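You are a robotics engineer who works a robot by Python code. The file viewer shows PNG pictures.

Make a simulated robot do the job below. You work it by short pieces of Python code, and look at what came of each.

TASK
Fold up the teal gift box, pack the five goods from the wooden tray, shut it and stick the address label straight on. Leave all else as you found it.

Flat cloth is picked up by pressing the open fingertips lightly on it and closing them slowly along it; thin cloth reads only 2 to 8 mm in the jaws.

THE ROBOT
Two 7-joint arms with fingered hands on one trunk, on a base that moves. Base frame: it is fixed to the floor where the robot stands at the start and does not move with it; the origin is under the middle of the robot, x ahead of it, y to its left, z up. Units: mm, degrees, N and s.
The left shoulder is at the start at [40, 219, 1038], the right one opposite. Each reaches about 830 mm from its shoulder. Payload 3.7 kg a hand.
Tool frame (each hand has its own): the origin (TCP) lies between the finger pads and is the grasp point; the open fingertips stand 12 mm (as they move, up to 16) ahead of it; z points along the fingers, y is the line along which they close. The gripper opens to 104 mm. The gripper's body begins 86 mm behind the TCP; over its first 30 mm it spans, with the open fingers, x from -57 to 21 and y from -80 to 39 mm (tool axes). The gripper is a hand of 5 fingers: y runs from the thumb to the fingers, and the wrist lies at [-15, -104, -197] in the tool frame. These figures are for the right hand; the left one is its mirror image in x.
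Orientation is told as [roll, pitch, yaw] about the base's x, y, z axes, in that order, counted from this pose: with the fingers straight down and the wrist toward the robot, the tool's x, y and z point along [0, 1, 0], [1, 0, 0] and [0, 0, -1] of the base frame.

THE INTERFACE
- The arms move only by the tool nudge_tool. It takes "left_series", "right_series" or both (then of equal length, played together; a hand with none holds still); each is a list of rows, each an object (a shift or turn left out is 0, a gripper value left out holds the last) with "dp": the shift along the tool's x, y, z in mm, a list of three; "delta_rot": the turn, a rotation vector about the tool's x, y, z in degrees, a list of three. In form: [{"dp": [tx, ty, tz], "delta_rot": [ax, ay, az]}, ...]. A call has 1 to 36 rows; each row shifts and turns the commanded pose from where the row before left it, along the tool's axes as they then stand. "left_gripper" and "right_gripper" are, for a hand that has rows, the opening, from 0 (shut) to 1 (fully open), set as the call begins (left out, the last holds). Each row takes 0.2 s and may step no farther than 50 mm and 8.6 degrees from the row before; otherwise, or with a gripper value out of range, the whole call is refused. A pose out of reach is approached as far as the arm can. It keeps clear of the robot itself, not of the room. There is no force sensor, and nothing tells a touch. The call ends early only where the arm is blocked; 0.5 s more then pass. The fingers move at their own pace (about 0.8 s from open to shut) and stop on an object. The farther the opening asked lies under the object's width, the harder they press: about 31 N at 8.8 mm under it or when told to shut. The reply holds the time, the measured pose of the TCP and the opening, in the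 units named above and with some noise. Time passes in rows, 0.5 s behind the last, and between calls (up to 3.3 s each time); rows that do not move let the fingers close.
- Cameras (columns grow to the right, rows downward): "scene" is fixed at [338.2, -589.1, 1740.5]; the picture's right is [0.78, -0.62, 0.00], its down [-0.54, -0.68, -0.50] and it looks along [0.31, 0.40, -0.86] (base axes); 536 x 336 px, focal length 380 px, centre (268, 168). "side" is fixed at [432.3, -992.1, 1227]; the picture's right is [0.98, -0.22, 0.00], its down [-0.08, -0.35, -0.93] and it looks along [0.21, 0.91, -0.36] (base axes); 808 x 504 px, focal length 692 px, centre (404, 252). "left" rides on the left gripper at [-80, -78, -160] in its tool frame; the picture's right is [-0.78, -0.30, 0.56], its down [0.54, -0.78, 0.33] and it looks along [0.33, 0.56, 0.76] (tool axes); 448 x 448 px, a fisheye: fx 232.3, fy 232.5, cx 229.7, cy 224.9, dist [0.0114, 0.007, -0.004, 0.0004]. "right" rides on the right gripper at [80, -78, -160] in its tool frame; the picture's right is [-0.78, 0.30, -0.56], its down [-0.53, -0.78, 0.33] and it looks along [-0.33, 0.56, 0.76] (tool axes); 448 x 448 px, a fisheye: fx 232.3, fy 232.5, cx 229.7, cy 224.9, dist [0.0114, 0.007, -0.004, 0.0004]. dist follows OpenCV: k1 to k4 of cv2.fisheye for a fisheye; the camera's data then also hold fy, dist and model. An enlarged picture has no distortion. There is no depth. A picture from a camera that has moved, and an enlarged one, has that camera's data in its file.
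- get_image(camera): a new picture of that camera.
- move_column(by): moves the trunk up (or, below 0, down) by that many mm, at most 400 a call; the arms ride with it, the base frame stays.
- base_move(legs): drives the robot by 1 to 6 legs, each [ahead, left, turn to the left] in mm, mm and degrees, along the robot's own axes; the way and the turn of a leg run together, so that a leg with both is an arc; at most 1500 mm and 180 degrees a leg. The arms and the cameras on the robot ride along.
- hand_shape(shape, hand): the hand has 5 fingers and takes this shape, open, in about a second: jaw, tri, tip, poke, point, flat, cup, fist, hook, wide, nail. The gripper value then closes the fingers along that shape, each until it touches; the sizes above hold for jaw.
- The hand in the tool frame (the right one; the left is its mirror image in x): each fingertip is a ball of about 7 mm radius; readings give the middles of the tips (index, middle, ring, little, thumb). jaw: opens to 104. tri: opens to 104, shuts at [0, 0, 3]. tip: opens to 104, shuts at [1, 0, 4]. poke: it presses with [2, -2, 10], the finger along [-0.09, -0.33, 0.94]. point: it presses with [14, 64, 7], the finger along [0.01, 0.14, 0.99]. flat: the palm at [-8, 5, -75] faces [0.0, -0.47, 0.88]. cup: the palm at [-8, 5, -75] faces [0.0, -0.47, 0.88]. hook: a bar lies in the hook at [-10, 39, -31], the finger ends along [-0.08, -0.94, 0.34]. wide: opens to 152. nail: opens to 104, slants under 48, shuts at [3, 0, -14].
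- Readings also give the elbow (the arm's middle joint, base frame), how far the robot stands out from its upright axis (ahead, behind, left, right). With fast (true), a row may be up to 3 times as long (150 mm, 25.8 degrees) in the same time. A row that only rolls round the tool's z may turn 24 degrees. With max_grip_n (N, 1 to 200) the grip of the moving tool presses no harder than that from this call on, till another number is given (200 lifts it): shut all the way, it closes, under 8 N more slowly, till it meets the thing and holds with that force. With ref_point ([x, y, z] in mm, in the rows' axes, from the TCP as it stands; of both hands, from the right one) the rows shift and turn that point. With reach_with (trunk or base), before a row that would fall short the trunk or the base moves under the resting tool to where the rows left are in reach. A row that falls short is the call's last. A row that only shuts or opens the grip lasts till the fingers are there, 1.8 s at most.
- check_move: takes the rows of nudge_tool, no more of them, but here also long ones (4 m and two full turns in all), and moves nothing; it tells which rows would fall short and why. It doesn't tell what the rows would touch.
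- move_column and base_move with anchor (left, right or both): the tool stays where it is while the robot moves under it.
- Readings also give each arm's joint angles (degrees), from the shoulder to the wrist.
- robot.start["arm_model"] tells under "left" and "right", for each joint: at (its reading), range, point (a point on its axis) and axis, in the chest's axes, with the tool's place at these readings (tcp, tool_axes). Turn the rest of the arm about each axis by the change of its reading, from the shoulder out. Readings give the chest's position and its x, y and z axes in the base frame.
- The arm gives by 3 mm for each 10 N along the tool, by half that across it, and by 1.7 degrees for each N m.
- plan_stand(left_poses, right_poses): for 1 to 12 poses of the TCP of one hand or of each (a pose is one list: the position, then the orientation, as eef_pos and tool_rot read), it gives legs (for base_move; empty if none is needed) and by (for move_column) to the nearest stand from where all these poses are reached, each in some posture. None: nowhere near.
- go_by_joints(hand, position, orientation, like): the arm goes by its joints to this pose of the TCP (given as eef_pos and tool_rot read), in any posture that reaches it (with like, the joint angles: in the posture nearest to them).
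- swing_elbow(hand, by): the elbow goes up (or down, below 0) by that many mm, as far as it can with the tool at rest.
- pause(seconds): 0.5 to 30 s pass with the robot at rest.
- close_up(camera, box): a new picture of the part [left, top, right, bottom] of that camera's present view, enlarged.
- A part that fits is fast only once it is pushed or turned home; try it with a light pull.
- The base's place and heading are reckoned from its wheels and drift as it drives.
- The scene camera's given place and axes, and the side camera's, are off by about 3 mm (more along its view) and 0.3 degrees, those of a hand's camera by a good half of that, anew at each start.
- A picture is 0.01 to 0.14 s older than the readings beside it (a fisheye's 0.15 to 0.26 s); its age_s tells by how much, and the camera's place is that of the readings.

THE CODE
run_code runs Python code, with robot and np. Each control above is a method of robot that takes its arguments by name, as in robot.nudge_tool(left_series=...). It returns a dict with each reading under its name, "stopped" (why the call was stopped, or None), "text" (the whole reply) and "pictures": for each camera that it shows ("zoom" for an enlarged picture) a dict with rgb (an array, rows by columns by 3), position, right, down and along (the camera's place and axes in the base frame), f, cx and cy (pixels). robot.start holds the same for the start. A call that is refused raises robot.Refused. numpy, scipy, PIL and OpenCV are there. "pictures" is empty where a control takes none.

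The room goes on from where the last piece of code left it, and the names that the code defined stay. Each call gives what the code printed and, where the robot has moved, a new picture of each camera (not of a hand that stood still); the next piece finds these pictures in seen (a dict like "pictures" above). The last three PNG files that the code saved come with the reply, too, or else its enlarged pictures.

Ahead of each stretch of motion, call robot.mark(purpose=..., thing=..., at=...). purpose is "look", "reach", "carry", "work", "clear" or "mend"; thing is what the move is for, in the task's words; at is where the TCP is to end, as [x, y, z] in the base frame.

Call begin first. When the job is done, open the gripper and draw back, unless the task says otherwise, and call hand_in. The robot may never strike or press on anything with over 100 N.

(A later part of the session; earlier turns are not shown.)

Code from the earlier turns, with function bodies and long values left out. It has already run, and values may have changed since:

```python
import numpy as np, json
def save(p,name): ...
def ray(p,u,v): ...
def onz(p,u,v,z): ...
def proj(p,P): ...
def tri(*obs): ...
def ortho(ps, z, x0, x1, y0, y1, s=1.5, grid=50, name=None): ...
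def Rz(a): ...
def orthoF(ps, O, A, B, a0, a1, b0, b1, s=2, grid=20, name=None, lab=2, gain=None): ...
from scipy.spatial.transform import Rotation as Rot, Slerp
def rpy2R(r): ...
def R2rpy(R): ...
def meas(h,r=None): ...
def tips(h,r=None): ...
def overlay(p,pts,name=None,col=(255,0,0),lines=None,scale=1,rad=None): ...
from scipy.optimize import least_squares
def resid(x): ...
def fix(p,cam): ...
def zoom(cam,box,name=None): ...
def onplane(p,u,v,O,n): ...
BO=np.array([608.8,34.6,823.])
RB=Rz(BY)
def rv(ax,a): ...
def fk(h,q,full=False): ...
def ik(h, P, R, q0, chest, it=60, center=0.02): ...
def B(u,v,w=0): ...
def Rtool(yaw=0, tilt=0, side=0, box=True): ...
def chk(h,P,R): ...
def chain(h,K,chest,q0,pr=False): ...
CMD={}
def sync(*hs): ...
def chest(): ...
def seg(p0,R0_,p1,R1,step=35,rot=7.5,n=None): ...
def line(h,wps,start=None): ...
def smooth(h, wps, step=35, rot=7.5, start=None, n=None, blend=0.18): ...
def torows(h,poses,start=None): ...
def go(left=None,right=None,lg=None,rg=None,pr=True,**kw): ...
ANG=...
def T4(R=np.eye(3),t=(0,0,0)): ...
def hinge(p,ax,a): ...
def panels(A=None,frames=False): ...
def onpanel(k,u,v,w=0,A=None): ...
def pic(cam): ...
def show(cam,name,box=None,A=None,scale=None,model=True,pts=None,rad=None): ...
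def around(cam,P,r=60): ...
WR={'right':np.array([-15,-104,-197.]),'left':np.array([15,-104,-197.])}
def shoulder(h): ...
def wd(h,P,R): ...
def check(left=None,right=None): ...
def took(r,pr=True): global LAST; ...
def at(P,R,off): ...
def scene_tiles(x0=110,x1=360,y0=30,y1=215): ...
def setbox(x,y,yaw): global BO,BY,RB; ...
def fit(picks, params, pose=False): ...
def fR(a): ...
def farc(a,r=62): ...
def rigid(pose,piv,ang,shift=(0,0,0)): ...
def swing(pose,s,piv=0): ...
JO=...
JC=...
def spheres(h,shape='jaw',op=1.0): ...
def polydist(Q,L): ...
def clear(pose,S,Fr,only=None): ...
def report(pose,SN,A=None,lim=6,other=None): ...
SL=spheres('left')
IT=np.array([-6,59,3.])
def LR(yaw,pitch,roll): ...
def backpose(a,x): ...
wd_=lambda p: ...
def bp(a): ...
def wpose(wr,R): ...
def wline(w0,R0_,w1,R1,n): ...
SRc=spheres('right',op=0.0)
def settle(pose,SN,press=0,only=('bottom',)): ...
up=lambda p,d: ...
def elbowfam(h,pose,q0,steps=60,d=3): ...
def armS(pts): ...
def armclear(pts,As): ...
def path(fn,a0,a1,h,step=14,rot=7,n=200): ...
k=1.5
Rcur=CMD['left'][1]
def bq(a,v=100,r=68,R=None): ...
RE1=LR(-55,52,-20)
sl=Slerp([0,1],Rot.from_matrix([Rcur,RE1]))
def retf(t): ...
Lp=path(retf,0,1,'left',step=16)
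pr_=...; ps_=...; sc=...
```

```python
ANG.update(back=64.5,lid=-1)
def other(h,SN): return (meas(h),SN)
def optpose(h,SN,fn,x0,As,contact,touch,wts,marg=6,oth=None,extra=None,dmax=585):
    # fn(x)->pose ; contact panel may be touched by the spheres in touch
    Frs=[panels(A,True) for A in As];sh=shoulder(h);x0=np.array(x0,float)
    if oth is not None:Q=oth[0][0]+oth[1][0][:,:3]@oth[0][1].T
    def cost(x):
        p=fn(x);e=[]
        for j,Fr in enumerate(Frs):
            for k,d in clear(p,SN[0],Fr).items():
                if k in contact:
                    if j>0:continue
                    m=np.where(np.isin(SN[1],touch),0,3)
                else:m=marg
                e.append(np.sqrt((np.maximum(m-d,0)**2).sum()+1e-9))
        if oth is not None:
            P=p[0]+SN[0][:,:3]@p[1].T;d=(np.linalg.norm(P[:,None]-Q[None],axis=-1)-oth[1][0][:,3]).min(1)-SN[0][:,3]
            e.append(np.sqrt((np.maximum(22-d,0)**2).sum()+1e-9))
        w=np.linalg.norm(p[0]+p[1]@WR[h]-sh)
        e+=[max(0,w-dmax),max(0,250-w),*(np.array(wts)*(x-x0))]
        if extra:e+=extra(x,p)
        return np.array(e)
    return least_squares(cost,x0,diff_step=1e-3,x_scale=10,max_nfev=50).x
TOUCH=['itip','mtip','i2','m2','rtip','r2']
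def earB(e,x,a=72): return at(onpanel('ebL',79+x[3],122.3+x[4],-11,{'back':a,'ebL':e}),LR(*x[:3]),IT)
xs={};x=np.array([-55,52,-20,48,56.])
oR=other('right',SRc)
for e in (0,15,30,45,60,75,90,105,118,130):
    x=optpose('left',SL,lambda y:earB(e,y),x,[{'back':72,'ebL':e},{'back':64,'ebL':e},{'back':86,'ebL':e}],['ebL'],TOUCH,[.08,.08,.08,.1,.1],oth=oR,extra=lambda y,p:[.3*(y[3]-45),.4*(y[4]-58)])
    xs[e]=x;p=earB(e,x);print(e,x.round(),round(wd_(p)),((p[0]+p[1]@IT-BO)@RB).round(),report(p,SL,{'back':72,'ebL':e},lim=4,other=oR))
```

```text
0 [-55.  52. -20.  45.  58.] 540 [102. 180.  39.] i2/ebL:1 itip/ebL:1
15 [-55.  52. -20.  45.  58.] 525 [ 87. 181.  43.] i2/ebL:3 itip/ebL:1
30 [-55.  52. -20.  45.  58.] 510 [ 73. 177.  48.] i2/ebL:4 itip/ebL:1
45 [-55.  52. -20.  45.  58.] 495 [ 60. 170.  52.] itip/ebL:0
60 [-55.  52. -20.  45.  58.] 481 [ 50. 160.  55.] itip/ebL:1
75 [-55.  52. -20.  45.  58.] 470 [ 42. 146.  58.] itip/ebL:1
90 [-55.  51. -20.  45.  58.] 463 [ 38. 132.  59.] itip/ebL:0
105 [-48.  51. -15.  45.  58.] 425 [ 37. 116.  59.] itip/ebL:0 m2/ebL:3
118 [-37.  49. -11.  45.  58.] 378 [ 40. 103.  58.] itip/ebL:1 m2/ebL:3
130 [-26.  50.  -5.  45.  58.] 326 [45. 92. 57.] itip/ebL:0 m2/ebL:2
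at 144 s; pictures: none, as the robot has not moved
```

```python
XB=dict(xs)
ANG['ebL']=70
TIP={'itip':IT,'mtip':np.array([11,59,4.]),'rtip':np.array([28,60,0.]),'ltip':np.array([43,57,-19.])}
def earF(e,x,tip,a=78): return at(onpanel('efL',-79-x[3],122.3+x[4],-11,{'front':a,'efL':e}),Rtool(*x[:3]),TIP[tip])
for tip,x in (('rtip',[-70,15,-10,45,58.]),('mtip',[-50,10,-15,45,58.]),('ltip',[-90,20,20,45,58.])):
    print(tip);xs={};x=np.array(x)
    for e in (-8,15,40,65,90,110,128):
        x=optpose('left',SL,lambda y:earF(e,y,tip),x,[{'front':78,'efL':e},{'front':74,'efL':e},{'front':90,'efL':e}],['efL'],[tip,tip[0]+'2'],[.08,.08,.08,.1,.1],oth=oR,extra=lambda y,p:[.3*(y[3]-47),.4*(y[4]-58)])
        xs[e]=x;p=earF(e,x,tip);print(e,x.round(),round(wd_(p)),((p[0]+p[1]@TIP[tip]-BO)@RB).round(),report(p,SL,{'front':78,'efL':e},lim=4,other=oR))
    globals()['XF_'+tip]=dict(xs)
ANG['ebL']=0
```

```text
rtip
-8 [-41.  42.  17.  47.  59.] 250 [-106.  179.   41.] ltip/efL:2 r2/efL:3 rtip/efL:1
15 [-41.  43.  17.  47.  58.] 250 [-83. 181.  46.] mtip/efL:4 r2/efL:4 rtip/efL:0
40 [-56.  38.   8.  47.  58.] 255 [-59. 173.  51.] m2/efL:3 mtip/efL:3 r2/efL:3 rtip/efL:0
65 [-76.  36.  -2.  47.  58.] 326 [-41. 155.  55.] m2/efL:3 mtip/efL:3 r2/efL:3 rtip/efL:1
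90 [-78.  29. -44.  48.  58.] 444 [-32. 132.  58.] m2/efL:3 mtip/efL:3 r2/efL:3 rtip/efL:1
110 [-90.  31. -43.  51.  56.] 474 [-35. 112.  60.] itip/efL:4 m2/efL:2 mtip/efL:1 rtip/efL:0
128 [-60.   4. -91.  49.  56.] 466 [-40.  95.  57.] mtip/efL:0 rtip/efL:0
mtip
-8 [-84.  23.   4.  56.  61.] 279 [-108.  181.   50.] m1/efL:3 m2/efL:-3 mtip/efL:0 r2/efL:0 rtip/efL:-1
15 [-108.   21.    4.   57.   61.] 360 [-84. 184.  56.] m2/efL:-2 mtip/efL:0 r2/efL:0 rtip/efL:-1
40 [-133.   24.    1.   57.   61.] 456 [-60. 175.  61.] m2/efL:-2 mtip/efL:1 r2/efL:0 rtip/efL:-1
65 [-153.   26.   -4.   57.   61.] 527 [-41. 157.  65.] m2/efL:-2 mtip/efL:1 r2/efL:-0 rtip/efL:-1
90 [-107.   21.   33.   51.   59.] 318 [-32. 132.  61.] itip/efL:2 m2/efL:-0 mtip/efL:0 r2/efL:3 rtip/efL:0
110 [-122.   19.   28.   48.   58.] 373 [-32. 111.  57.] itip/efL:1 m2/efL:-0 mtip/efL:0 r2/efL:3 rtip/efL:1
128 [-138.   19.   21.   47.   58.] 429 [-38.  94.  56.] itip/efL:1 m2/efL:1 mtip/efL:0 r2/efL:4 rtip/efL:1
ltip
-8 [-83.  23.  27.  47.  58.] 250 [-106.  179.   41.] l1/efL:3 l2/efL:1 ltip/efL:1
15 [-83.  23.  27.  47.  58.] 257 [-83. 181.  46.] l2/efL:4 ltip/efL:1
40 [-88.  17.  20.  47.  58.] 262 [-59. 173.  51.] ltip/efL:1 r2/efL:4 rtip/efL:3
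65 [-100.    4.   15.   47.   58.] 280 [-41. 155.  55.] ltip/efL:1 r2/efL:3 rtip/efL:4
90 [-121.   -4.   12.   47.   58.] 333 [-32. 132.  57.] ltip/efL:0 r2/efL:2
110 [-140.  -11.   10.   47.   58.] 364 [-32. 111.  56.] l2/efL:4 ltip/efL:0 r2/efL:2
128 [-157.  -18.    9.   47.   58.] 376 [-38.  94.  55.] l2/efL:3 ltip/efL:0 r1/efL:4 r2/efL:3
at 144 s; pictures: none, as the robot has not moved
```

```python
def touchpose(pose,SN,panel,A,dirn,press=0):
    Fr=panels(A,True);p=pose[0]-dirn*25
    for i in range(30):
        d=clear((p,pose[1]),SN[0],Fr,[panel])[panel].min()
        if abs(d+press)<.05:break
        p=p+dirn*(d+press)
    return (p,pose[1])
def earF2(e,h='left',SN=None,a=78):
    s=1 if h=='left' else -1;k='efL' if s>0 else 'efR';A={'front':a,k:e}
    R=Rtool(-88*s,24,s*np.interp(e,[0,90],[12,0]))
    off=np.array([s*np.interp(e,[25,60,90,112],[43,28,11,-6]),59,np.interp(e,[25,60],[-19,2])])
    P=onpanel(k,-79-np.interp(e,[25,60,112],[55,46,48]),s*(122.3+np.interp(e,[25,60,90,112],[60,60,56,57])),-11,A)
    n=panels(A,True)[k][0][:3,2]
    return touchpose(at(P,R,off),SN or SL,k,A,n)
for e in (-8,10,25,45,60,75,90,100,112,122,130):
    p=earF2(e);print(e,round(wd_(p)),((p[0]+p[1]@IT-BO)@RB).round(),report(p,SL,{'front':78,'efL':e,'ebL':70},lim=4,other=oR))
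EB=np.array(sorted(XB));XBa=np.array([XB[e] for e in EB])
def eb(e): return earB(e,np.array([np.interp(e,EB,XBa[:,i]) for i in range(5)]))
L1=line('left',[eb(0)+(10,)])+path(eb,0,130,'left',step=11)
print(len(L1));check(L1)
```

```text
-8 269 [-154.  166.   19.] l1/efL:1 l2/efL:0 ltip/efL:3
10 282 [-132.  169.   25.] l1/efL:3 l2/efL:0 ltip/efL:-0
25 292 [-117.  167.   29.] l2/efL:2 ltip/efL:0
45 308 [-94. 165.  42.] ltip/efL:-0 r2/efL:3 rtip/efL:3
60 320 [-76. 158.  50.] ltip/efL:3 r2/efL:1 rtip/efL:0 ttip/inL:-5
75 331 [-62. 146.  53.] m2/efL:1 mtip/efL:3 r2/efL:1 rtip/efL:0 ttip/inL:-2
90 341 [-51. 132.  55.] itip/efL:1 m2/efL:0 mtip/efL:1 rtip/efL:3 ttip/inL:-1
100 346 [-42. 123.  56.] itip/efL:-0 m2/efL:2 mtip/efL:3 ttip/inL:0
112 350 [-34. 109.  56.] itip/efL:-0 ttip/stripL:2 ttip/inL:0 ttip/table:3
122 346 [-37. 100.  56.] itip/efL:-0 ttip/sideL:-0 ttip/stripL:-0 ttip/inL:0 ttip/table:3
130 341 [-40.  92.  55.] itip/efL:0 ttip/sideL:-1 ttip/stripL:0 ttip/inL:4 ttip/table:2
17
check 17 rows: ok
at 146 s; pictures: scene, right, side
```

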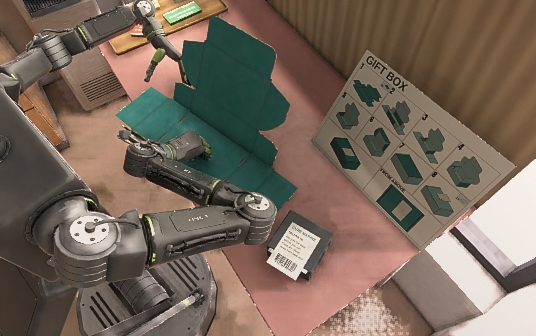

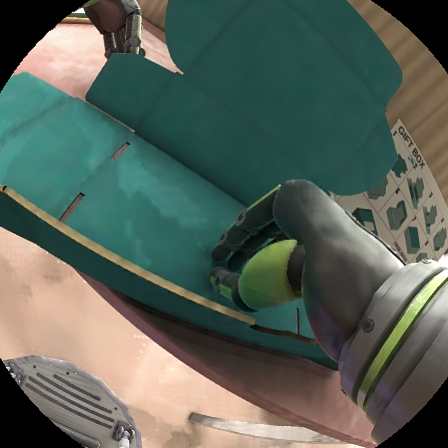

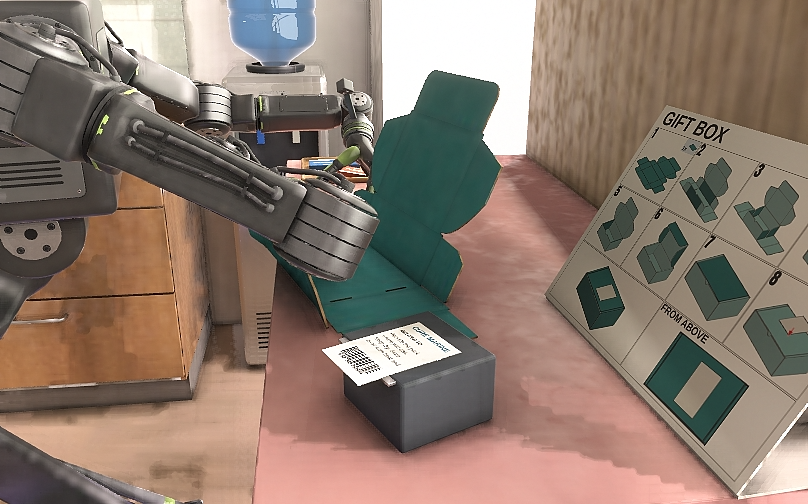

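```python
robot.mark(purpose='work',thing='teal gift box, left back ear',at=[float(v) for v in L1[-1][0]])
go(L1);ANG['ebL']=128;ANG['back']=70
pr_=show('right','c.png');pl_=show('left','a.png');sc=show('scene','b.png',[120,50,260,150])
```

```text
t 151.6 stopped None base [161.3, -35.5, 6.5] chest z 1136.9
left box [ -6.5 124.1  57.4] w 96.2 q [ 35.  65. -50. 123.  82. -43.  40.] elbow [ 243.  478. 1024.] err [-0.8  0.5 -2.4] 0.5
   tips [[43.3, 91.8, 54.8], [48.4, 103.6, 41.6], [54.8, 117.3, 34.5], [61.5, 140.1, 38.1], [-59.3, 150.2, 61.7]]
right box [-30.1  -9.6  13.4] w 5.3 q [  62.   22.  -98.  132.    9. -105.   98.] elbow [ 502. -322.  996.] err [-0.6  0.2 10.2] 0.6
   tips [[-19.9, -4.2, 11.9], [-22.5, -21.5, 11.0], [-21.9, -37.3, 14.2], [-24.6, -52.3, 27.1], [-38.3, -9.0, 9.3]]
at 154 s; pictures: scene, right, left, side, c.png, a.png, b.png
```

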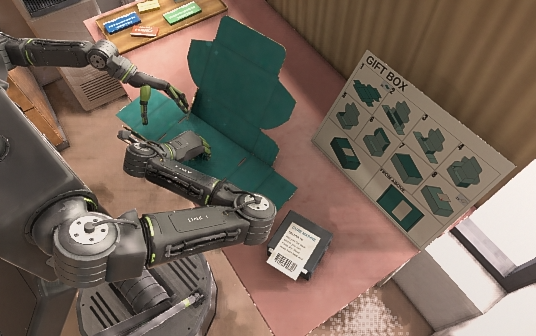

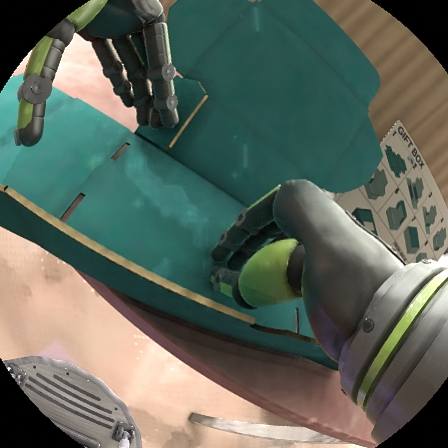

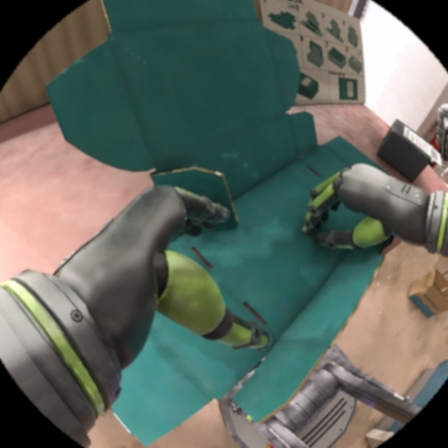

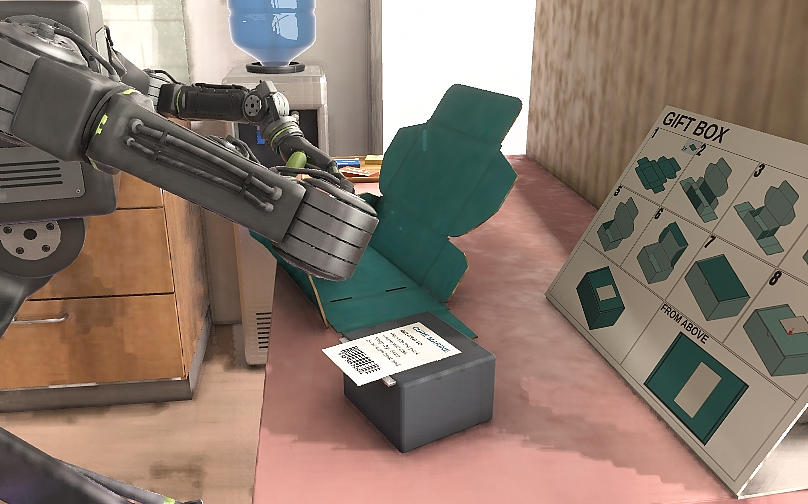

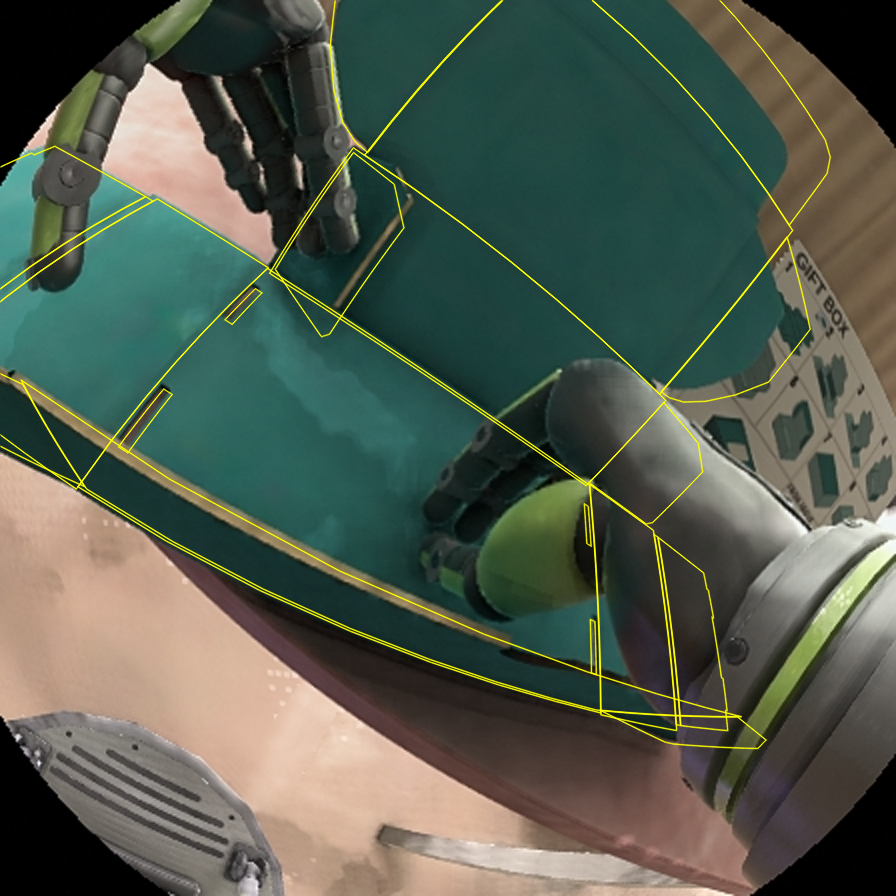

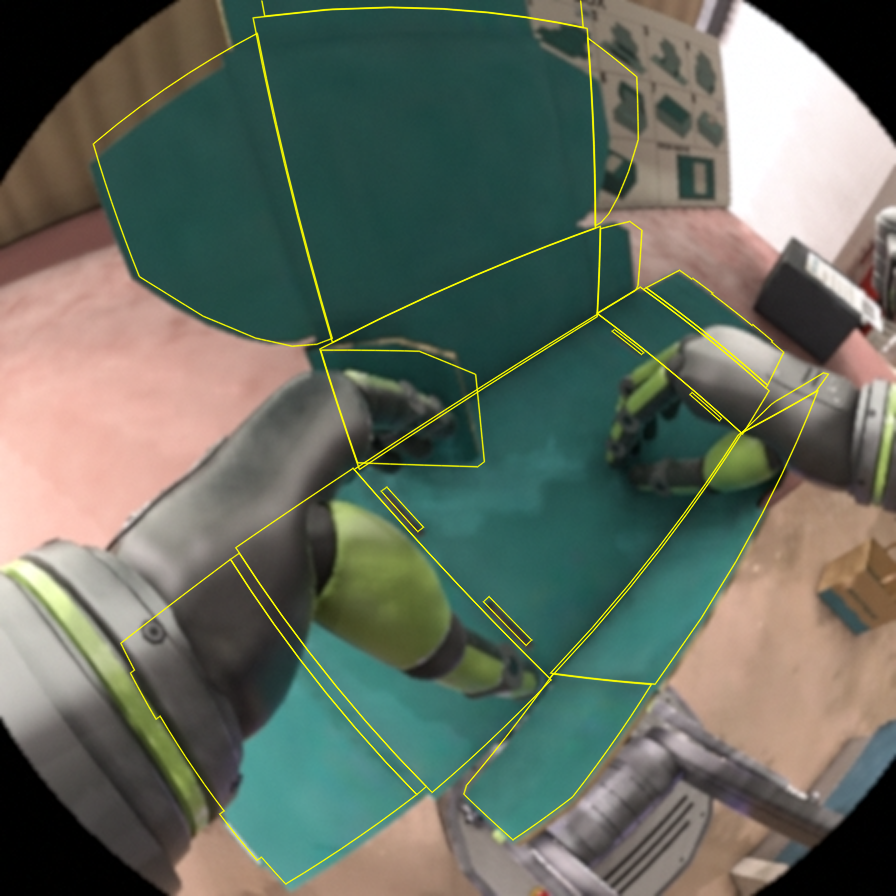

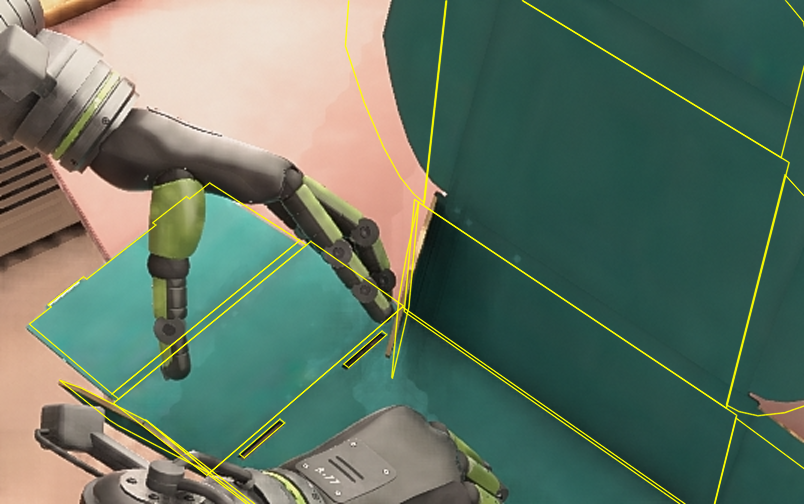

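```python
def earF2(e,h='left',SN=None,a=78):
    s=1 if h=='left' else -1;k='efL' if s>0 else 'efR';A={'front':a,k:e}
    R=Rtool(-88*s,14,s*np.interp(e,[0,90],[12,0]))
    off=np.array([s*np.interp(e,[25,60,90,112],[43,28,11,-6]),59,np.interp(e,[25,60],[-19,2])])
    P=onpanel(k,-79-np.interp(e,[25,60,112],[57,46,48]),s*(122.3+np.interp(e,[25,60,90,112],[60,60,56,57])),-11,A)
    n=panels(A,True)[k][0][:3,2]
    return touchpose(at(P,R,off),SN or SL,k,A,n)
ANG.update(back=64,ebL=68)
EF=np.array([-14,-8,10,25,45,60,75,90,100,112,122,134]);PF=[earF2(e) for e in EF]
def pint(X,P):
    from scipy.interpolate import PchipInterpolator
    f=PchipInterpolator(X,np.array([p[0] for p in P]));sl=Slerp(X,Rot.from_matrix([p[1] for p in P]))
    return lambda x:(f(x),sl(np.clip(x,X[0],X[-1])).as_matrix())
ef=pint(EF,PF)
for e,p in zip(EF,PF):print(e,round(wd_(p)),((p[0]+p[1]@IT-BO)@RB).round(),report(p,SL,{'front':78,'efL':e},lim=4,other=oR))
L0=smooth('left',[at(B(26,128,60),LR(-38,55,-8),IT),at(B(5,185,66),Rtool(-72,16,0),IT),at(B(-70,228,55),Rtool(-86,14,8),IT),at(B(-150,222,38),PF[0][1],IT),up(PF[0],0)],step=26)
for i,p in enumerate(L0):print(i,round(wd_(p)),((p[0]+p[1]@IT-BO)@RB).round(),report(p,SL,lim=5,other=oR))
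L1=path(ef,-14,134,'left',step=12)
check(L0+L1)
```

```text
-14 229 [-161.  168.   18.] l1/efL:2 l2/efL:0
-8 234 [-154.  171.   19.] l1/efL:3 l2/efL:0 ltip/efL:3
10 250 [-133.  174.   25.] l1/efL:4 l2/efL:-0 ltip/efL:0
25 262 [-118.  171.   30.] l2/efL:1 ltip/efL:-0
45 281 [-95. 168.  41.] l2/efL:3 ltip/efL:-0
60 295 [-77. 159.  50.] ltip/efL:1 m2/efL:4 r2/efL:0 rtip/efL:1
75 309 [-62. 148.  53.] m1/efL:2 m2/efL:0 r2/efL:1 rtip/efL:1
90 322 [-51. 135.  55.] itip/efL:4 m1/efL:3 m2/efL:-0
100 327 [-42. 123.  56.] itip/efL:0 m1/efL:3 m2/efL:-0 mtip/efL:4
112 332 [-34. 109.  56.] itip/efL:-0 m2/efL:4
122 328 [-37. 100.  56.] itip/efL:0
134 322 [-43.  89.  54.] i2/efL:4 itip/efL:0
0 338 [ 33. 114.  59.] i1/ebL:4 m0/ebL:1 m1/ebL:-9 m2/ebL:3 r1/ebL:0 r2/ebL:-9 rtip/ebL:-6
1 352 [ 26. 129.  60.] i1/ebL:3 m1/ebL:-9 m2/ebL:-7 mtip/ebL:-1 r2/ebL:2 rtip/ebL:-1
2 350 [ 25. 140.  64.] i2/ebL:3 itip/ebL:4 m1/ebL:-2 m2/ebL:-7 mtip/ebL:-8
3 347 [ 23. 148.  66.] i2/ebL:5 itip/ebL:2 m1/ebL:3 m2/ebL:-1 mtip/ebL:-1
4 344 [ 21. 155.  68.] m2/ebL:4 mtip/ebL:5
5 341 [ 18. 161.  68.] 
6 339 [ 15. 168.  68.] 
7 336 [ 11. 174.  68.] 
8 335 [  7. 182.  67.] 
9 336 [ -2. 193.  64.] 
10 329 [-26. 210.  61.] 
11 318 [-57. 224.  57.] 
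12 302 [-85. 230.  53.] 
13 281 [-117.  231.   48.] 
14 263 [-143.  228.   42.] 
15 254 [-151.  217.   36.] 
16 242 [-156.  196.   27.] ltip/efL:4
17 229 [-161.  168.   18.] l1/efL:5 l2/efL:3
check 34 rows: ok
at 156 s; pictures: scene, side
```

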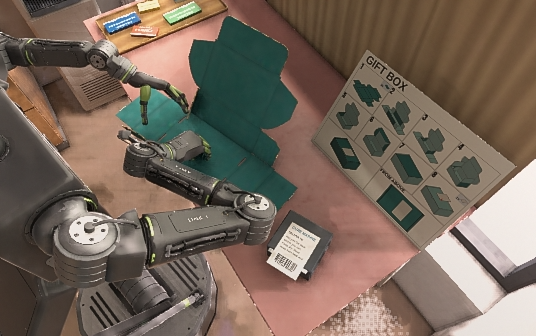

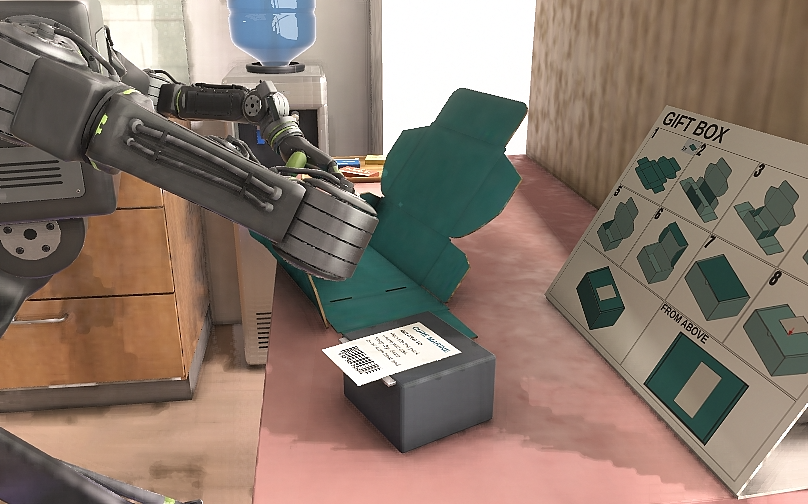

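```python
robot.mark(purpose='reach',thing='teal gift box, left front ear',at=[float(v) for v in L0[-1][0]])
go(L0)
pr_=show('right','a.png')
robot.mark(purpose='work',thing='teal gift box, left front ear',at=[float(v) for v in L1[-1][0]])
go(L1);ANG['efL']=126;ANG['front']=70
pr_=show('right','c.png');sc=show('scene','b.png',[100,50,260,170])
```

```text
t 161.2 stopped None base [161.3, -35.5, 6.5] chest z 1133.7
left box [-160.6  227.3    3.3] w 94.2 q [  19.  101.  -70.  144.  130.   -9. -100.] elbow [ 133.  500. 1176.] err [-2.3  0.9 -4.1] 0.4
   tips [[-163.5, 170.2, 13.2], [-146.1, 169.7, 16.2], [-131.7, 172.0, 24.2], [-121.1, 181.7, 43.5], [-162.2, 284.5, -11.2]]
right box [-30.   -9.6  13.9] w 3.7 q [  63.   22.  -98.  132.    9. -105.   98.] elbow [ 504. -318.  996.] err [-0.5  0.2 10.7] 0.8
   tips [[-19.7, -4.2, 12.4], [-22.4, -21.5, 11.5], [-21.8, -37.4, 14.7], [-24.6, -52.4, 27.6], [-38.0, -9.1, 9.1]]
t 165.5 stopped None base [161.3, -35.6, 6.5] chest z 1136.6
left box [-37.4 148.4  39.7] w 94.0 q [ 38.  66. -52. 124. 100. -49. -43.] elbow [ 242.  481. 1033.] err [ 1.2  1.1 -3.3] 0.3
   tips [[-41.1, 91.6, 50.8], [-23.5, 90.2, 50.1], [-7.6, 91.7, 55.0], [6.9, 99.3, 72.6], [-39.1, 205.6, 25.0]]
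right box [-30.2  -8.2  14. ] w 3.1 q [  62.   22.  -98.  132.    9. -105.   98.] elbow [ 501. -320.  995.] err [-0.7  1.6 10.8] 0.7
   tips [[-20.0, -2.8, 12.5], [-22.6, -20.1, 11.6], [-22.0, -36.0, 14.8], [-24.7, -51.0, 27.7], [-38.2, -7.7, 9.2]]
at 167 s; pictures: scene, left, side, a.png, c.png, b.png
```

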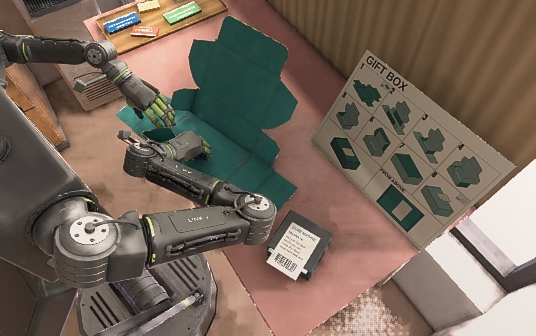

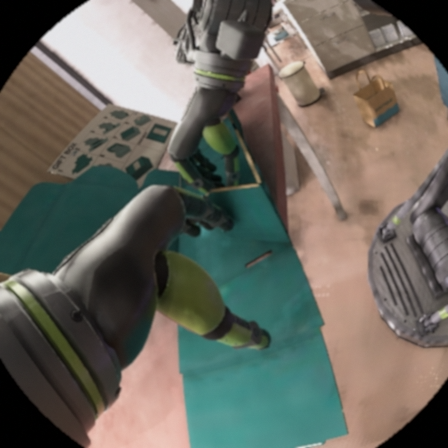

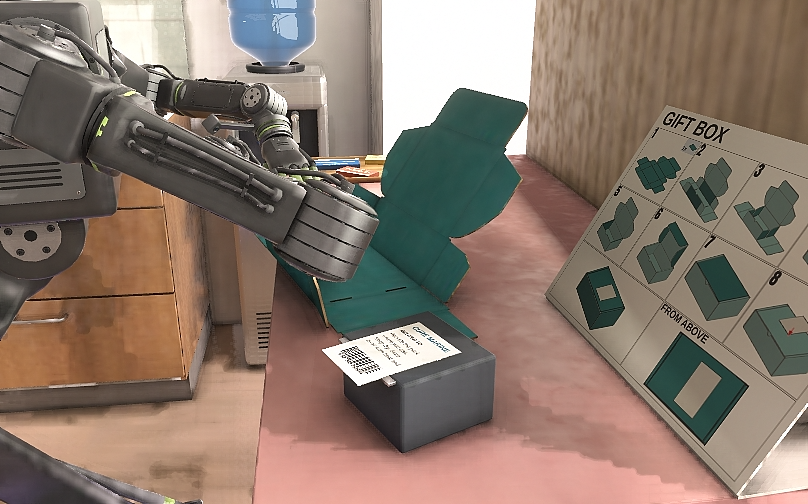

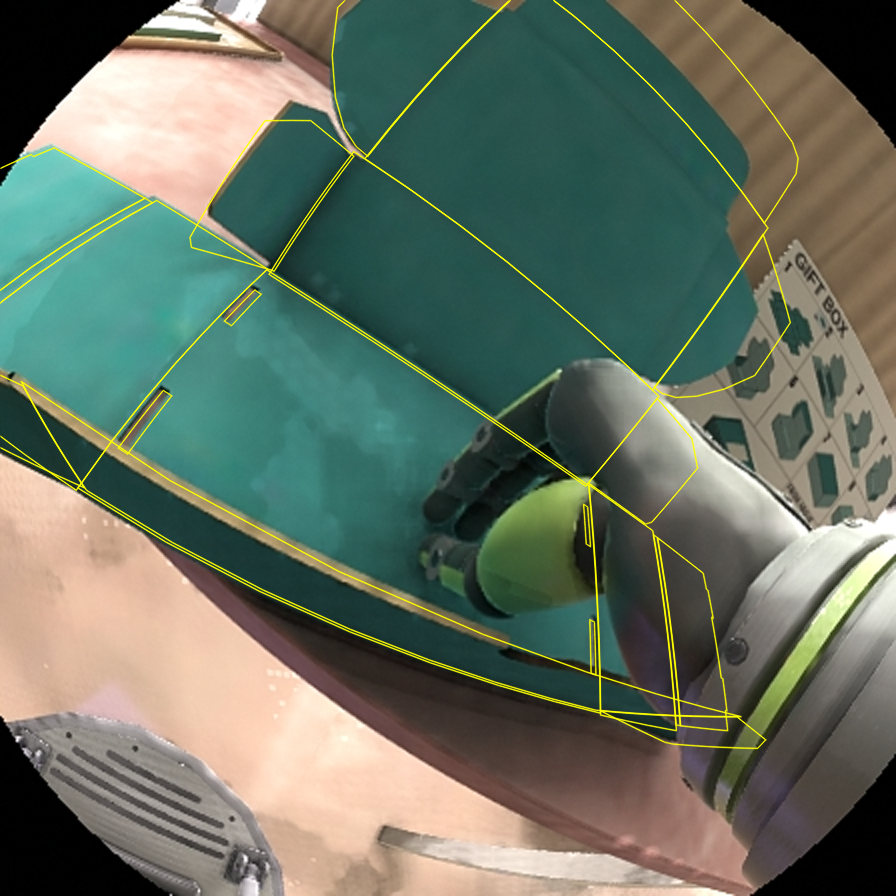

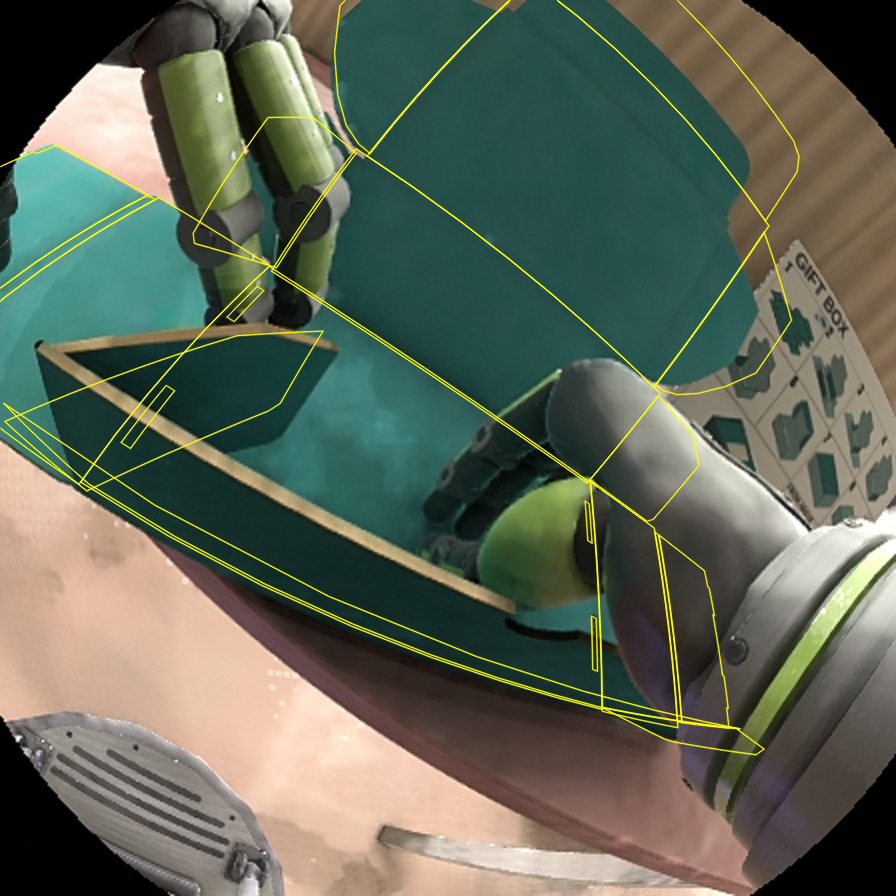

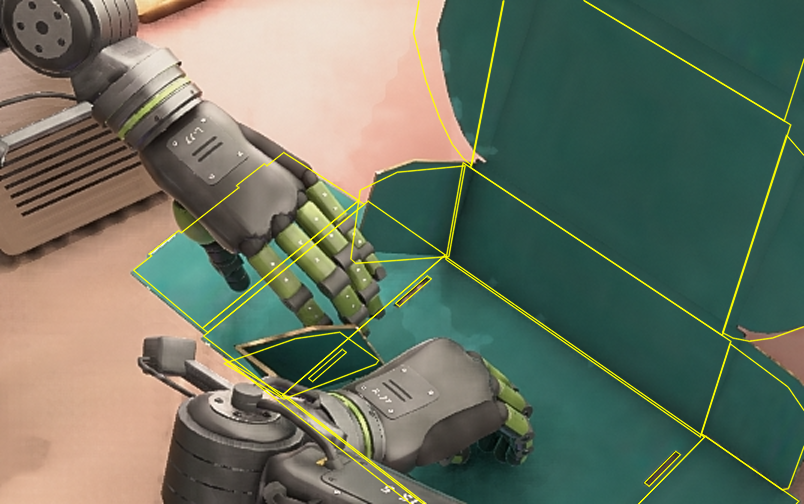

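```python
ps_=zoom('side',[360,70,560,320],'a.png');s2=zoom('scene',[150,5,320,180],'b.png')
```

```text
at 170 s; pictures: a.png, b.png
```

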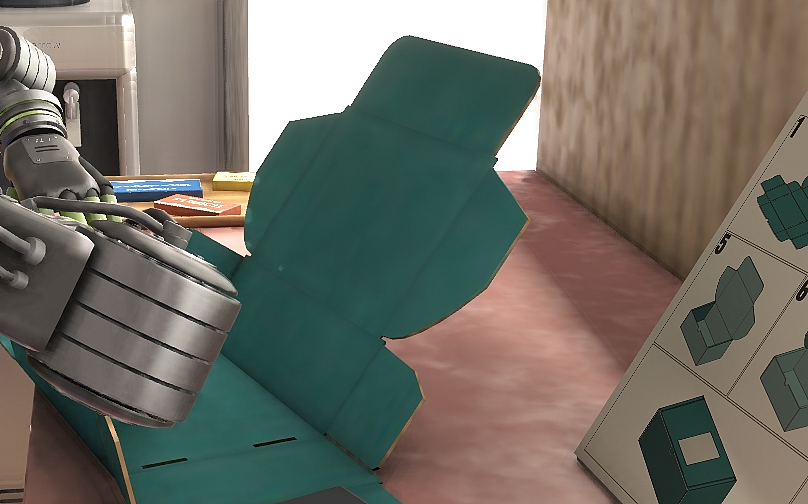

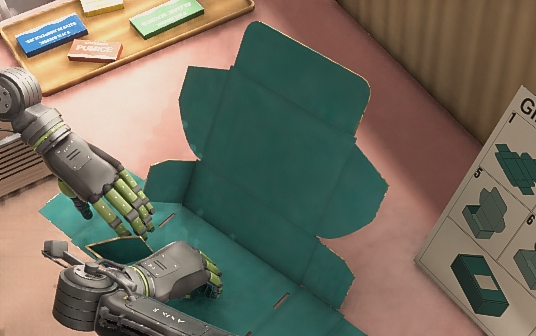

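```python
ANG.update(back=55,front=84,efL=120,ebL=64)
k=1.5
fit([(ps_,(165,463),'bottom',(-42,-119.3,0)),(ps_,(276,441),'bottom',(42,-119.3,0)),(ps_,(421,399),'ebR',(142,-197,0)),(ps_,(527,218),'dustR',(282,-186,0)),(ps_,(289,122),'dustL',(282,186,0)),(ps_,(383,338),'lid',(161,-115,0)),(ps_,(250,255),'lid',(161,115,0)),(ps_,(495,157),'lid',(314,-115,0)),
(s2,(167,219),'bottom',(42,119.3,0)),(s2,(282,301),'bottom',(42,-119.3,0)),(s2,(189,66),'dustL',(282,186,0)),(s2,(388,185),'dustR',(282,-186,0)),(s2,(200,160),'lid',(161,115,0)),(s2,(38,211),'inL',(-73,292,0)),
(sc,(376/k,173/k),'ebL',(142,197,0)),(sc,(416/k,160/k),'ebL',(155,172,0)),(sc,(237/k,347/k),'front',(-160,122.3,0)),(sc,(357/k,327/k),'efL',(-142,197,0)),(pr_,(336/2,348/2),'efL',(-142,197,0)),(pr_,(40/2,346/2),'front',(-160,122.3,-1.5))],['back','lid','ebL','front','efL'],True)
```

```text
{'back': np.float64(52.8), 'lid': np.float64(1.0), 'ebL': np.float64(70.7), 'front': np.float64(79.7), 'efL': np.float64(129.1)} [555.4   7.2 823. ] 12.96 res [0.4 0.4 1.9 0.3 0.3 2.4 0.8 0.7 1.1 1.4 0.6 0.5 1.3 1.  1.  0.8 2.  3.3
 3.1 2. ]
at 170 s; pictures: none, as the robot has not moved
```

```python
ANG.update(front=75,efL=71,ebL=70.7,back=52.8,lid=0)
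MT=TIP['mtip']
def flapA(s,b=0,n='L'): return {'side'+n:s,'in1'+n:b/2,'in2'+n:b/2}
def flapP(s,b,u,tilt,rho=66,h='left',SN=None,off=None,yaw=90,side=0):
    sg=1 if h=='left' else -1;n='L' if sg>0 else 'R';A=flapA(s,b,n)
    R=Rtool(-yaw*sg,tilt,side);off=(MT if off is None else np.array(off))*[sg,1,1]
    P=onpanel('in'+n,u,sg*(212.5+rho),-11,A)
    return touchpose(at(P,R,off),SN or SL,'in'+n,A,panels(A,True)['in'+n][0][:3,2])
SS=np.array([-3,0,8,18,30,45,60,75,90]);
PS=[flapP(s,0,np.interp(s,[40,90],[-52,-22]),np.interp(s,[0,45,90],[56,60,62])) for s in SS]
for s,p in zip(SS,PS):print(s,round(wd_(p)),((p[0]+p[1]@MT-BO)@RB).round(),report(p,SL,flapA(s),lim=5,other=oR))
fs=pint(SS,PS)
m0=(PS[0][0]+PS[0][1]@MT-BO)@RB
L0=smooth('left',[at(B(-14,135,56),CMD['left'][1],MT),at(B(-22,200,58),Rtool(-89,18),MT),at(B(-48,295,32),Rtool(-90,42),MT),at(B(-52,314,m0[2]+4),PS[0][1],MT),PS[0]],step=28)
for i,p in enumerate(L0):print(i,round(wd_(p)),((p[0]+p[1]@MT-BO)@RB).round(),report(p,SL,lim=6,other=oR))
L1=path(fs,-3,90,'left',step=18)
check(L0+L1)
```

```text
-3 543 [-52. 277. -42.] m1/inL:0
0 536 [-52. 279. -31.] m1/inL:0 r1/inL:4
8 523 [-52. 281.  -6.] m1/inL:0 m2/inL:3 r2/inL:5
18 503 [-52. 277.  26.] m1/inL:0 m2/inL:0 r2/inL:3
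30 478 [-52. 267.  60.] m1/inL:3 m2/inL:-0 r2/inL:4
45 449 [-49. 243.  98.] itip/inL:4 m2/inL:0 mtip/inL:4 r2/inL:5 rtip/inL:4
60 423 [-40. 210. 127.] itip/inL:1 m2/inL:0 mtip/inL:-0 r2/inL:4 rtip/inL:1
75 406 [-31. 173. 144.] itip/inL:1 m2/inL:3 mtip/inL:-0 rtip/inL:2
90 396 [-22. 134. 152.] itip/inL:1 m2/inL:4 mtip/inL:0 rtip/inL:3
0 332 [-18. 117.  55.] i1/efL:-3 i2/efL:5
1 343 [-13. 143.  56.] i1/efL:2 i2/efL:-6 itip/efL:-8 m1/efL:5 m2/efL:2 mtip/efL:-0
2 353 [-16. 171.  58.] 
3 362 [-22. 199.  58.] 
4 385 [-29. 228.  59.] 
5 416 [-37. 259.  52.] 
6 449 [-45. 285.  41.] 
7 478 [-49. 297.  27.] 
8 511 [-51. 305.  -2.] itip/inL:5 m2/inL:5 mtip/inL:1 rtip/inL:4
9 545 [-52. 311. -30.] 
10 559 [-52. 310. -39.] 
11 543 [-52. 277. -42.] 
check 28 rows: ok
at 172 s; pictures: scene, right, side
```

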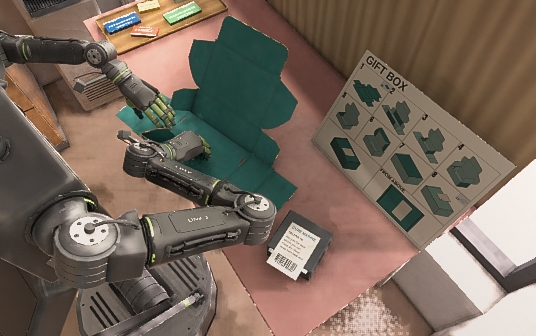

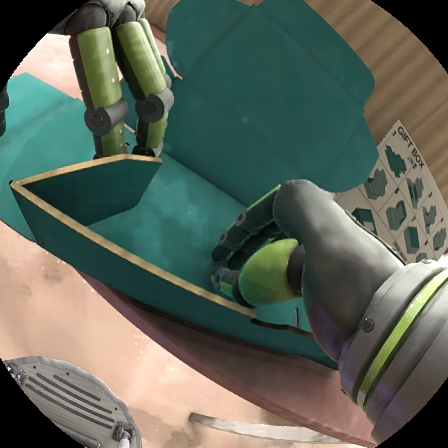

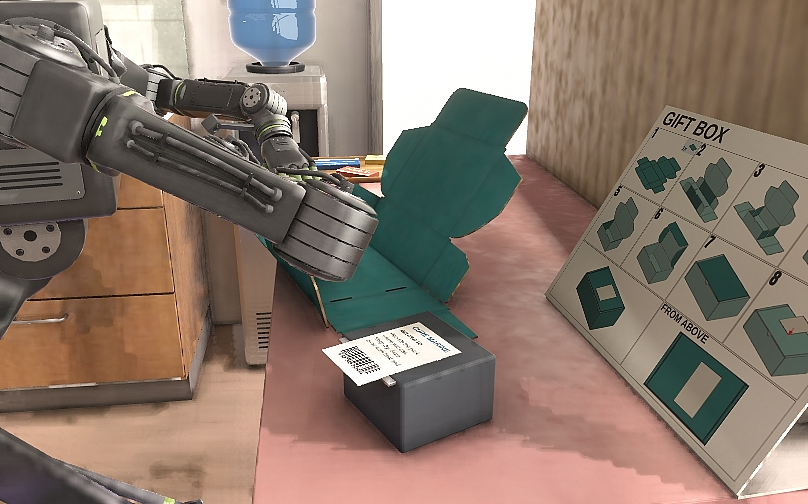

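```python
import inspect
def bx(P): return np.round(RB.T@(np.array(P)-BO),0)
for p in L0: print(bx(p[0]), np.round(R2rpy(p[1])), report(p,SL,{'efL':71},8))
print(JO,JC)
```

```text
[-31. 175.  45.] [  0. -14. -75.] i1/efL:-3 i2/efL:5
[-25. 201.  46.] [ -0. -15. -76.] i1/efL:2 i2/efL:-6 itip/efL:-8 m1/efL:5 m2/efL:2 mtip/efL:-0
[-28. 229.  45.] [ -0. -16. -76.] 
[-34. 256.  44.] [ -0. -18. -76.] 
[-40. 283.  38.] [ -0. -24. -76.] 
[-49. 312.  25.] [ -0. -31. -77.] 
[-56. 334.   8.] [ -0. -37. -77.] 
[-60. 343. -11.] [  0. -43. -77.] 
[-62. 347. -43.] [  0. -48. -77.] itip/inL:5 m2/inL:5 mtip/inL:1 rtip/inL:4
[-63. 350. -75.] [ -0. -53. -77.] 
[-63. 346. -86.] [  0. -56. -77.] 
[-63. 313. -88.] [  0. -56. -77.] m1/inL:7
{'i': [(10, 29, -78), (8, 44, -35), (7, 52, -11), (6, 59, 3)], 'm': [(-10, 33, -80), (-11, 64, -40), (-11, 66, -11), (-11, 59, 4)], 'r': [(-29, 29, -80), (-30, 55, -44), (-29, 62, -16), (-28, 60, 0)], 'l': [(-46, 21, -81), (-46, 37, -48), (-45, 47, -31), (-43, 57, -19)], 't': [(5, -28, -92), (3, -42, -51), (2, -54, -18), (0, -60, 2)]} {'i': [(10, 29, -78), (8, 28, -33), (7, 17, -10), (6, 7, 4)], 'm': [(-10, 33, -80), (-11, 42, -30), (-11, 22, -7), (-11, 7, 4)], 'r': [(-29, 29, -80), (-30, 38, -35), (-29, 21, -12), (-27, 8, 0)], 'l': [(-46, 21, -81), (-46, 22, -44), (-45, 16, -25), (-42, 10, -12)], 't': [(5, -28, -92), (3, -28, -48), (2, -21, -14), (0, -8, 3)]}
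at 172 s; pictures: none, as the robot has not moved
```

```python
p1=show('scene','a.png',box=[130,60,400,300],A={'efL':129,'front':80})
p2=show('side','b.png',box=[130,130,530,400],A={'efL':129,'front':80})
p3=show('left','c.png',A={'efL':129,'front':80})
```

```text
at 176 s; pictures: a.png, b.png, c.png
```

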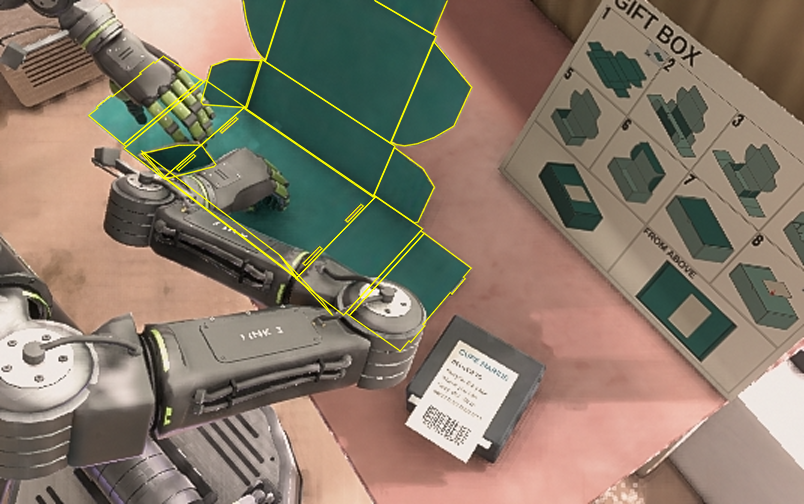

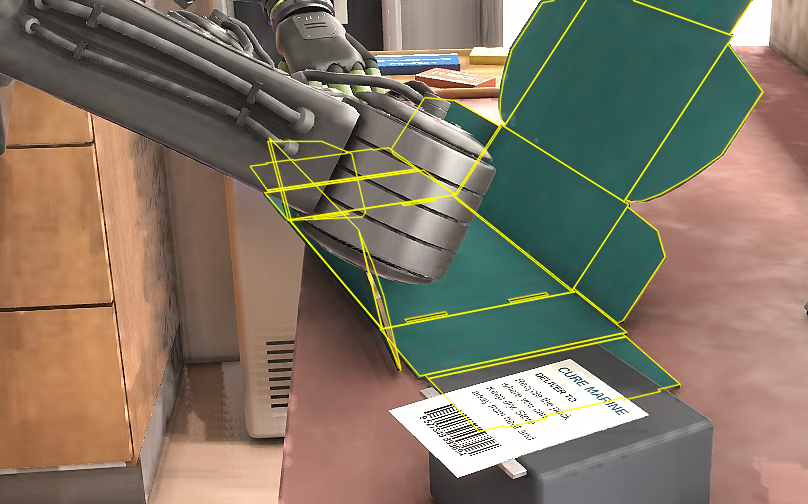

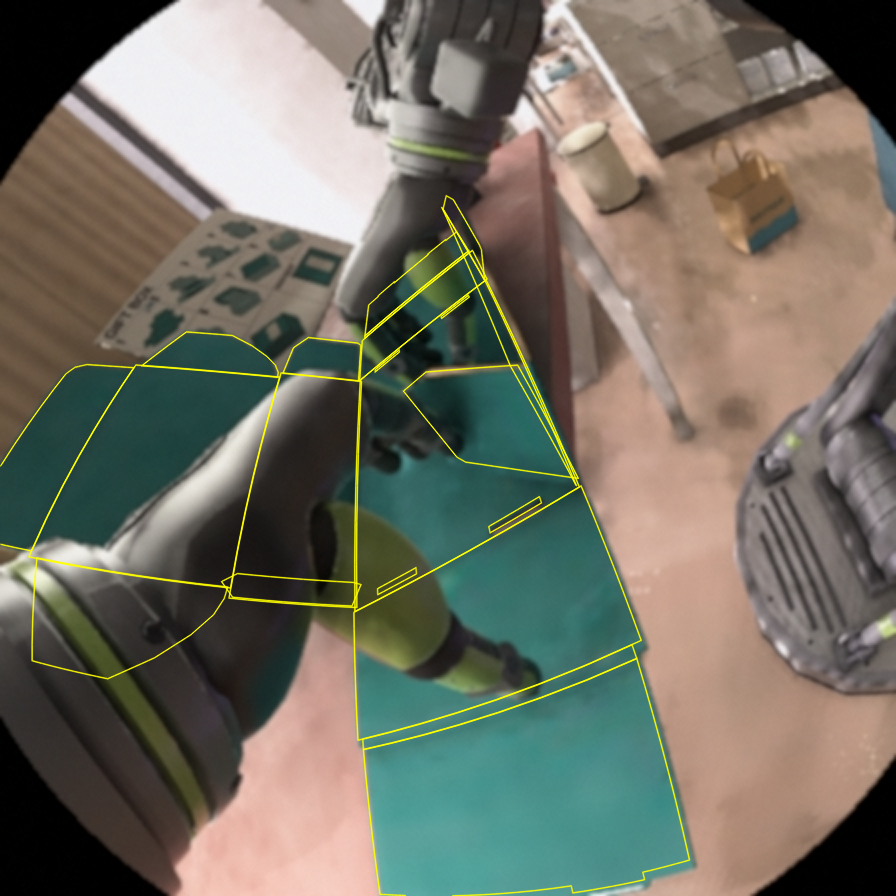

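```python
L0b=list(L0)
L0b[8]=(L0[8][0]+RB@[0,11,0],L0[8][1]);L0b[7]=(L0[7][0]+RB@[0,6,2],L0[7][1]);L0b[9]=(L0[9][0]+RB@[0,6,0],L0[9][1])
for p in L0b[5:]: print(bx(p[0]), report(p,SL,{'efL':71},10))
for p,s in zip(L1,np.linspace(-3,90,17)[1:]): print(bx(p[0]), np.round(R2rpy(p[1])), round(wd_(p)))
if check(L0b):
    robot.mark(purpose='reach',thing='left side flap of the gift box',at=[float(x) for x in L0b[-1][0]])
    r=go(L0b)
    p3=show('left','c.png');p1=show('scene','a.png',box=[110,60,380,300])
```

```text
[-49. 312.  25.] 
[-56. 334.   8.] 
[-60. 349.  -9.] 
[-62. 358. -43.] 
[-63. 356. -75.] 
[-63. 346. -86.] 
[-63. 313. -88.] m1/inL:7
[-63. 315. -71.] [  0. -56. -77.] 533
[-63. 316. -54.] [  0. -57. -77.] 523
[-63. 315. -37.] [  0. -57. -77.] 513
[-63. 312. -20.] [ -0. -58. -77.] 502
[-63. 307.  -3.] [  0. -58. -77.] 490
[-63. 300.  13.] [ -0. -59. -77.] 478
[-62. 292.  28.] [  0. -59. -77.] 466
[-61. 282.  42.] [  0. -60. -77.] 455
[-59. 270.  54.] [  0. -60. -77.] 444
[-56. 258.  66.] [  0. -60. -77.] 434
[-52. 244.  76.] [ -0. -61. -77.] 425
[-48. 230.  84.] [ -0. -61. -77.] 417
[-44. 215.  92.] [  0. -61. -77.] 409
[-40. 198.  96.] [ -0. -61. -77.] 404
[-37. 182. 100.] [  0. -62. -77.] 399
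[-33. 165. 102.] [  0. -62. -77.] 396
check 12 rows: ok
t 181.0 stopped None base [161.3, -35.6, 6.5] chest z 1136.2
left box [-62.6 312.6 -90.7] w 97.1 q [  -0.   50.  -21.   61.  148.  -96. -123.] elbow [169. 428. 924.] err [ 0.4 -0.3 -2.2] 0.3
   tips [[-67.9, 277.0, -44.3], [-50.8, 275.8, -43.9], [-34.9, 279.7, -41.0], [-20.0, 296.5, -32.6], [-62.1, 345.5, -139.8]]
right box [-30.2  -8.1  13.9] w 3.4 q [  62.   22.  -98.  132.    9. -105.   98.] elbow [ 499. -318.  994.] err [-0.7  1.2 10.7] 0.8
   tips [[-19.9, -2.8, 12.4], [-22.7, -20.0, 11.5], [-22.3, -35.9, 14.7], [-25.1, -50.9, 27.6], [-38.3, -7.5, 9.1]]
at 183 s; pictures: scene, right, left, side, c.png, a.png
```

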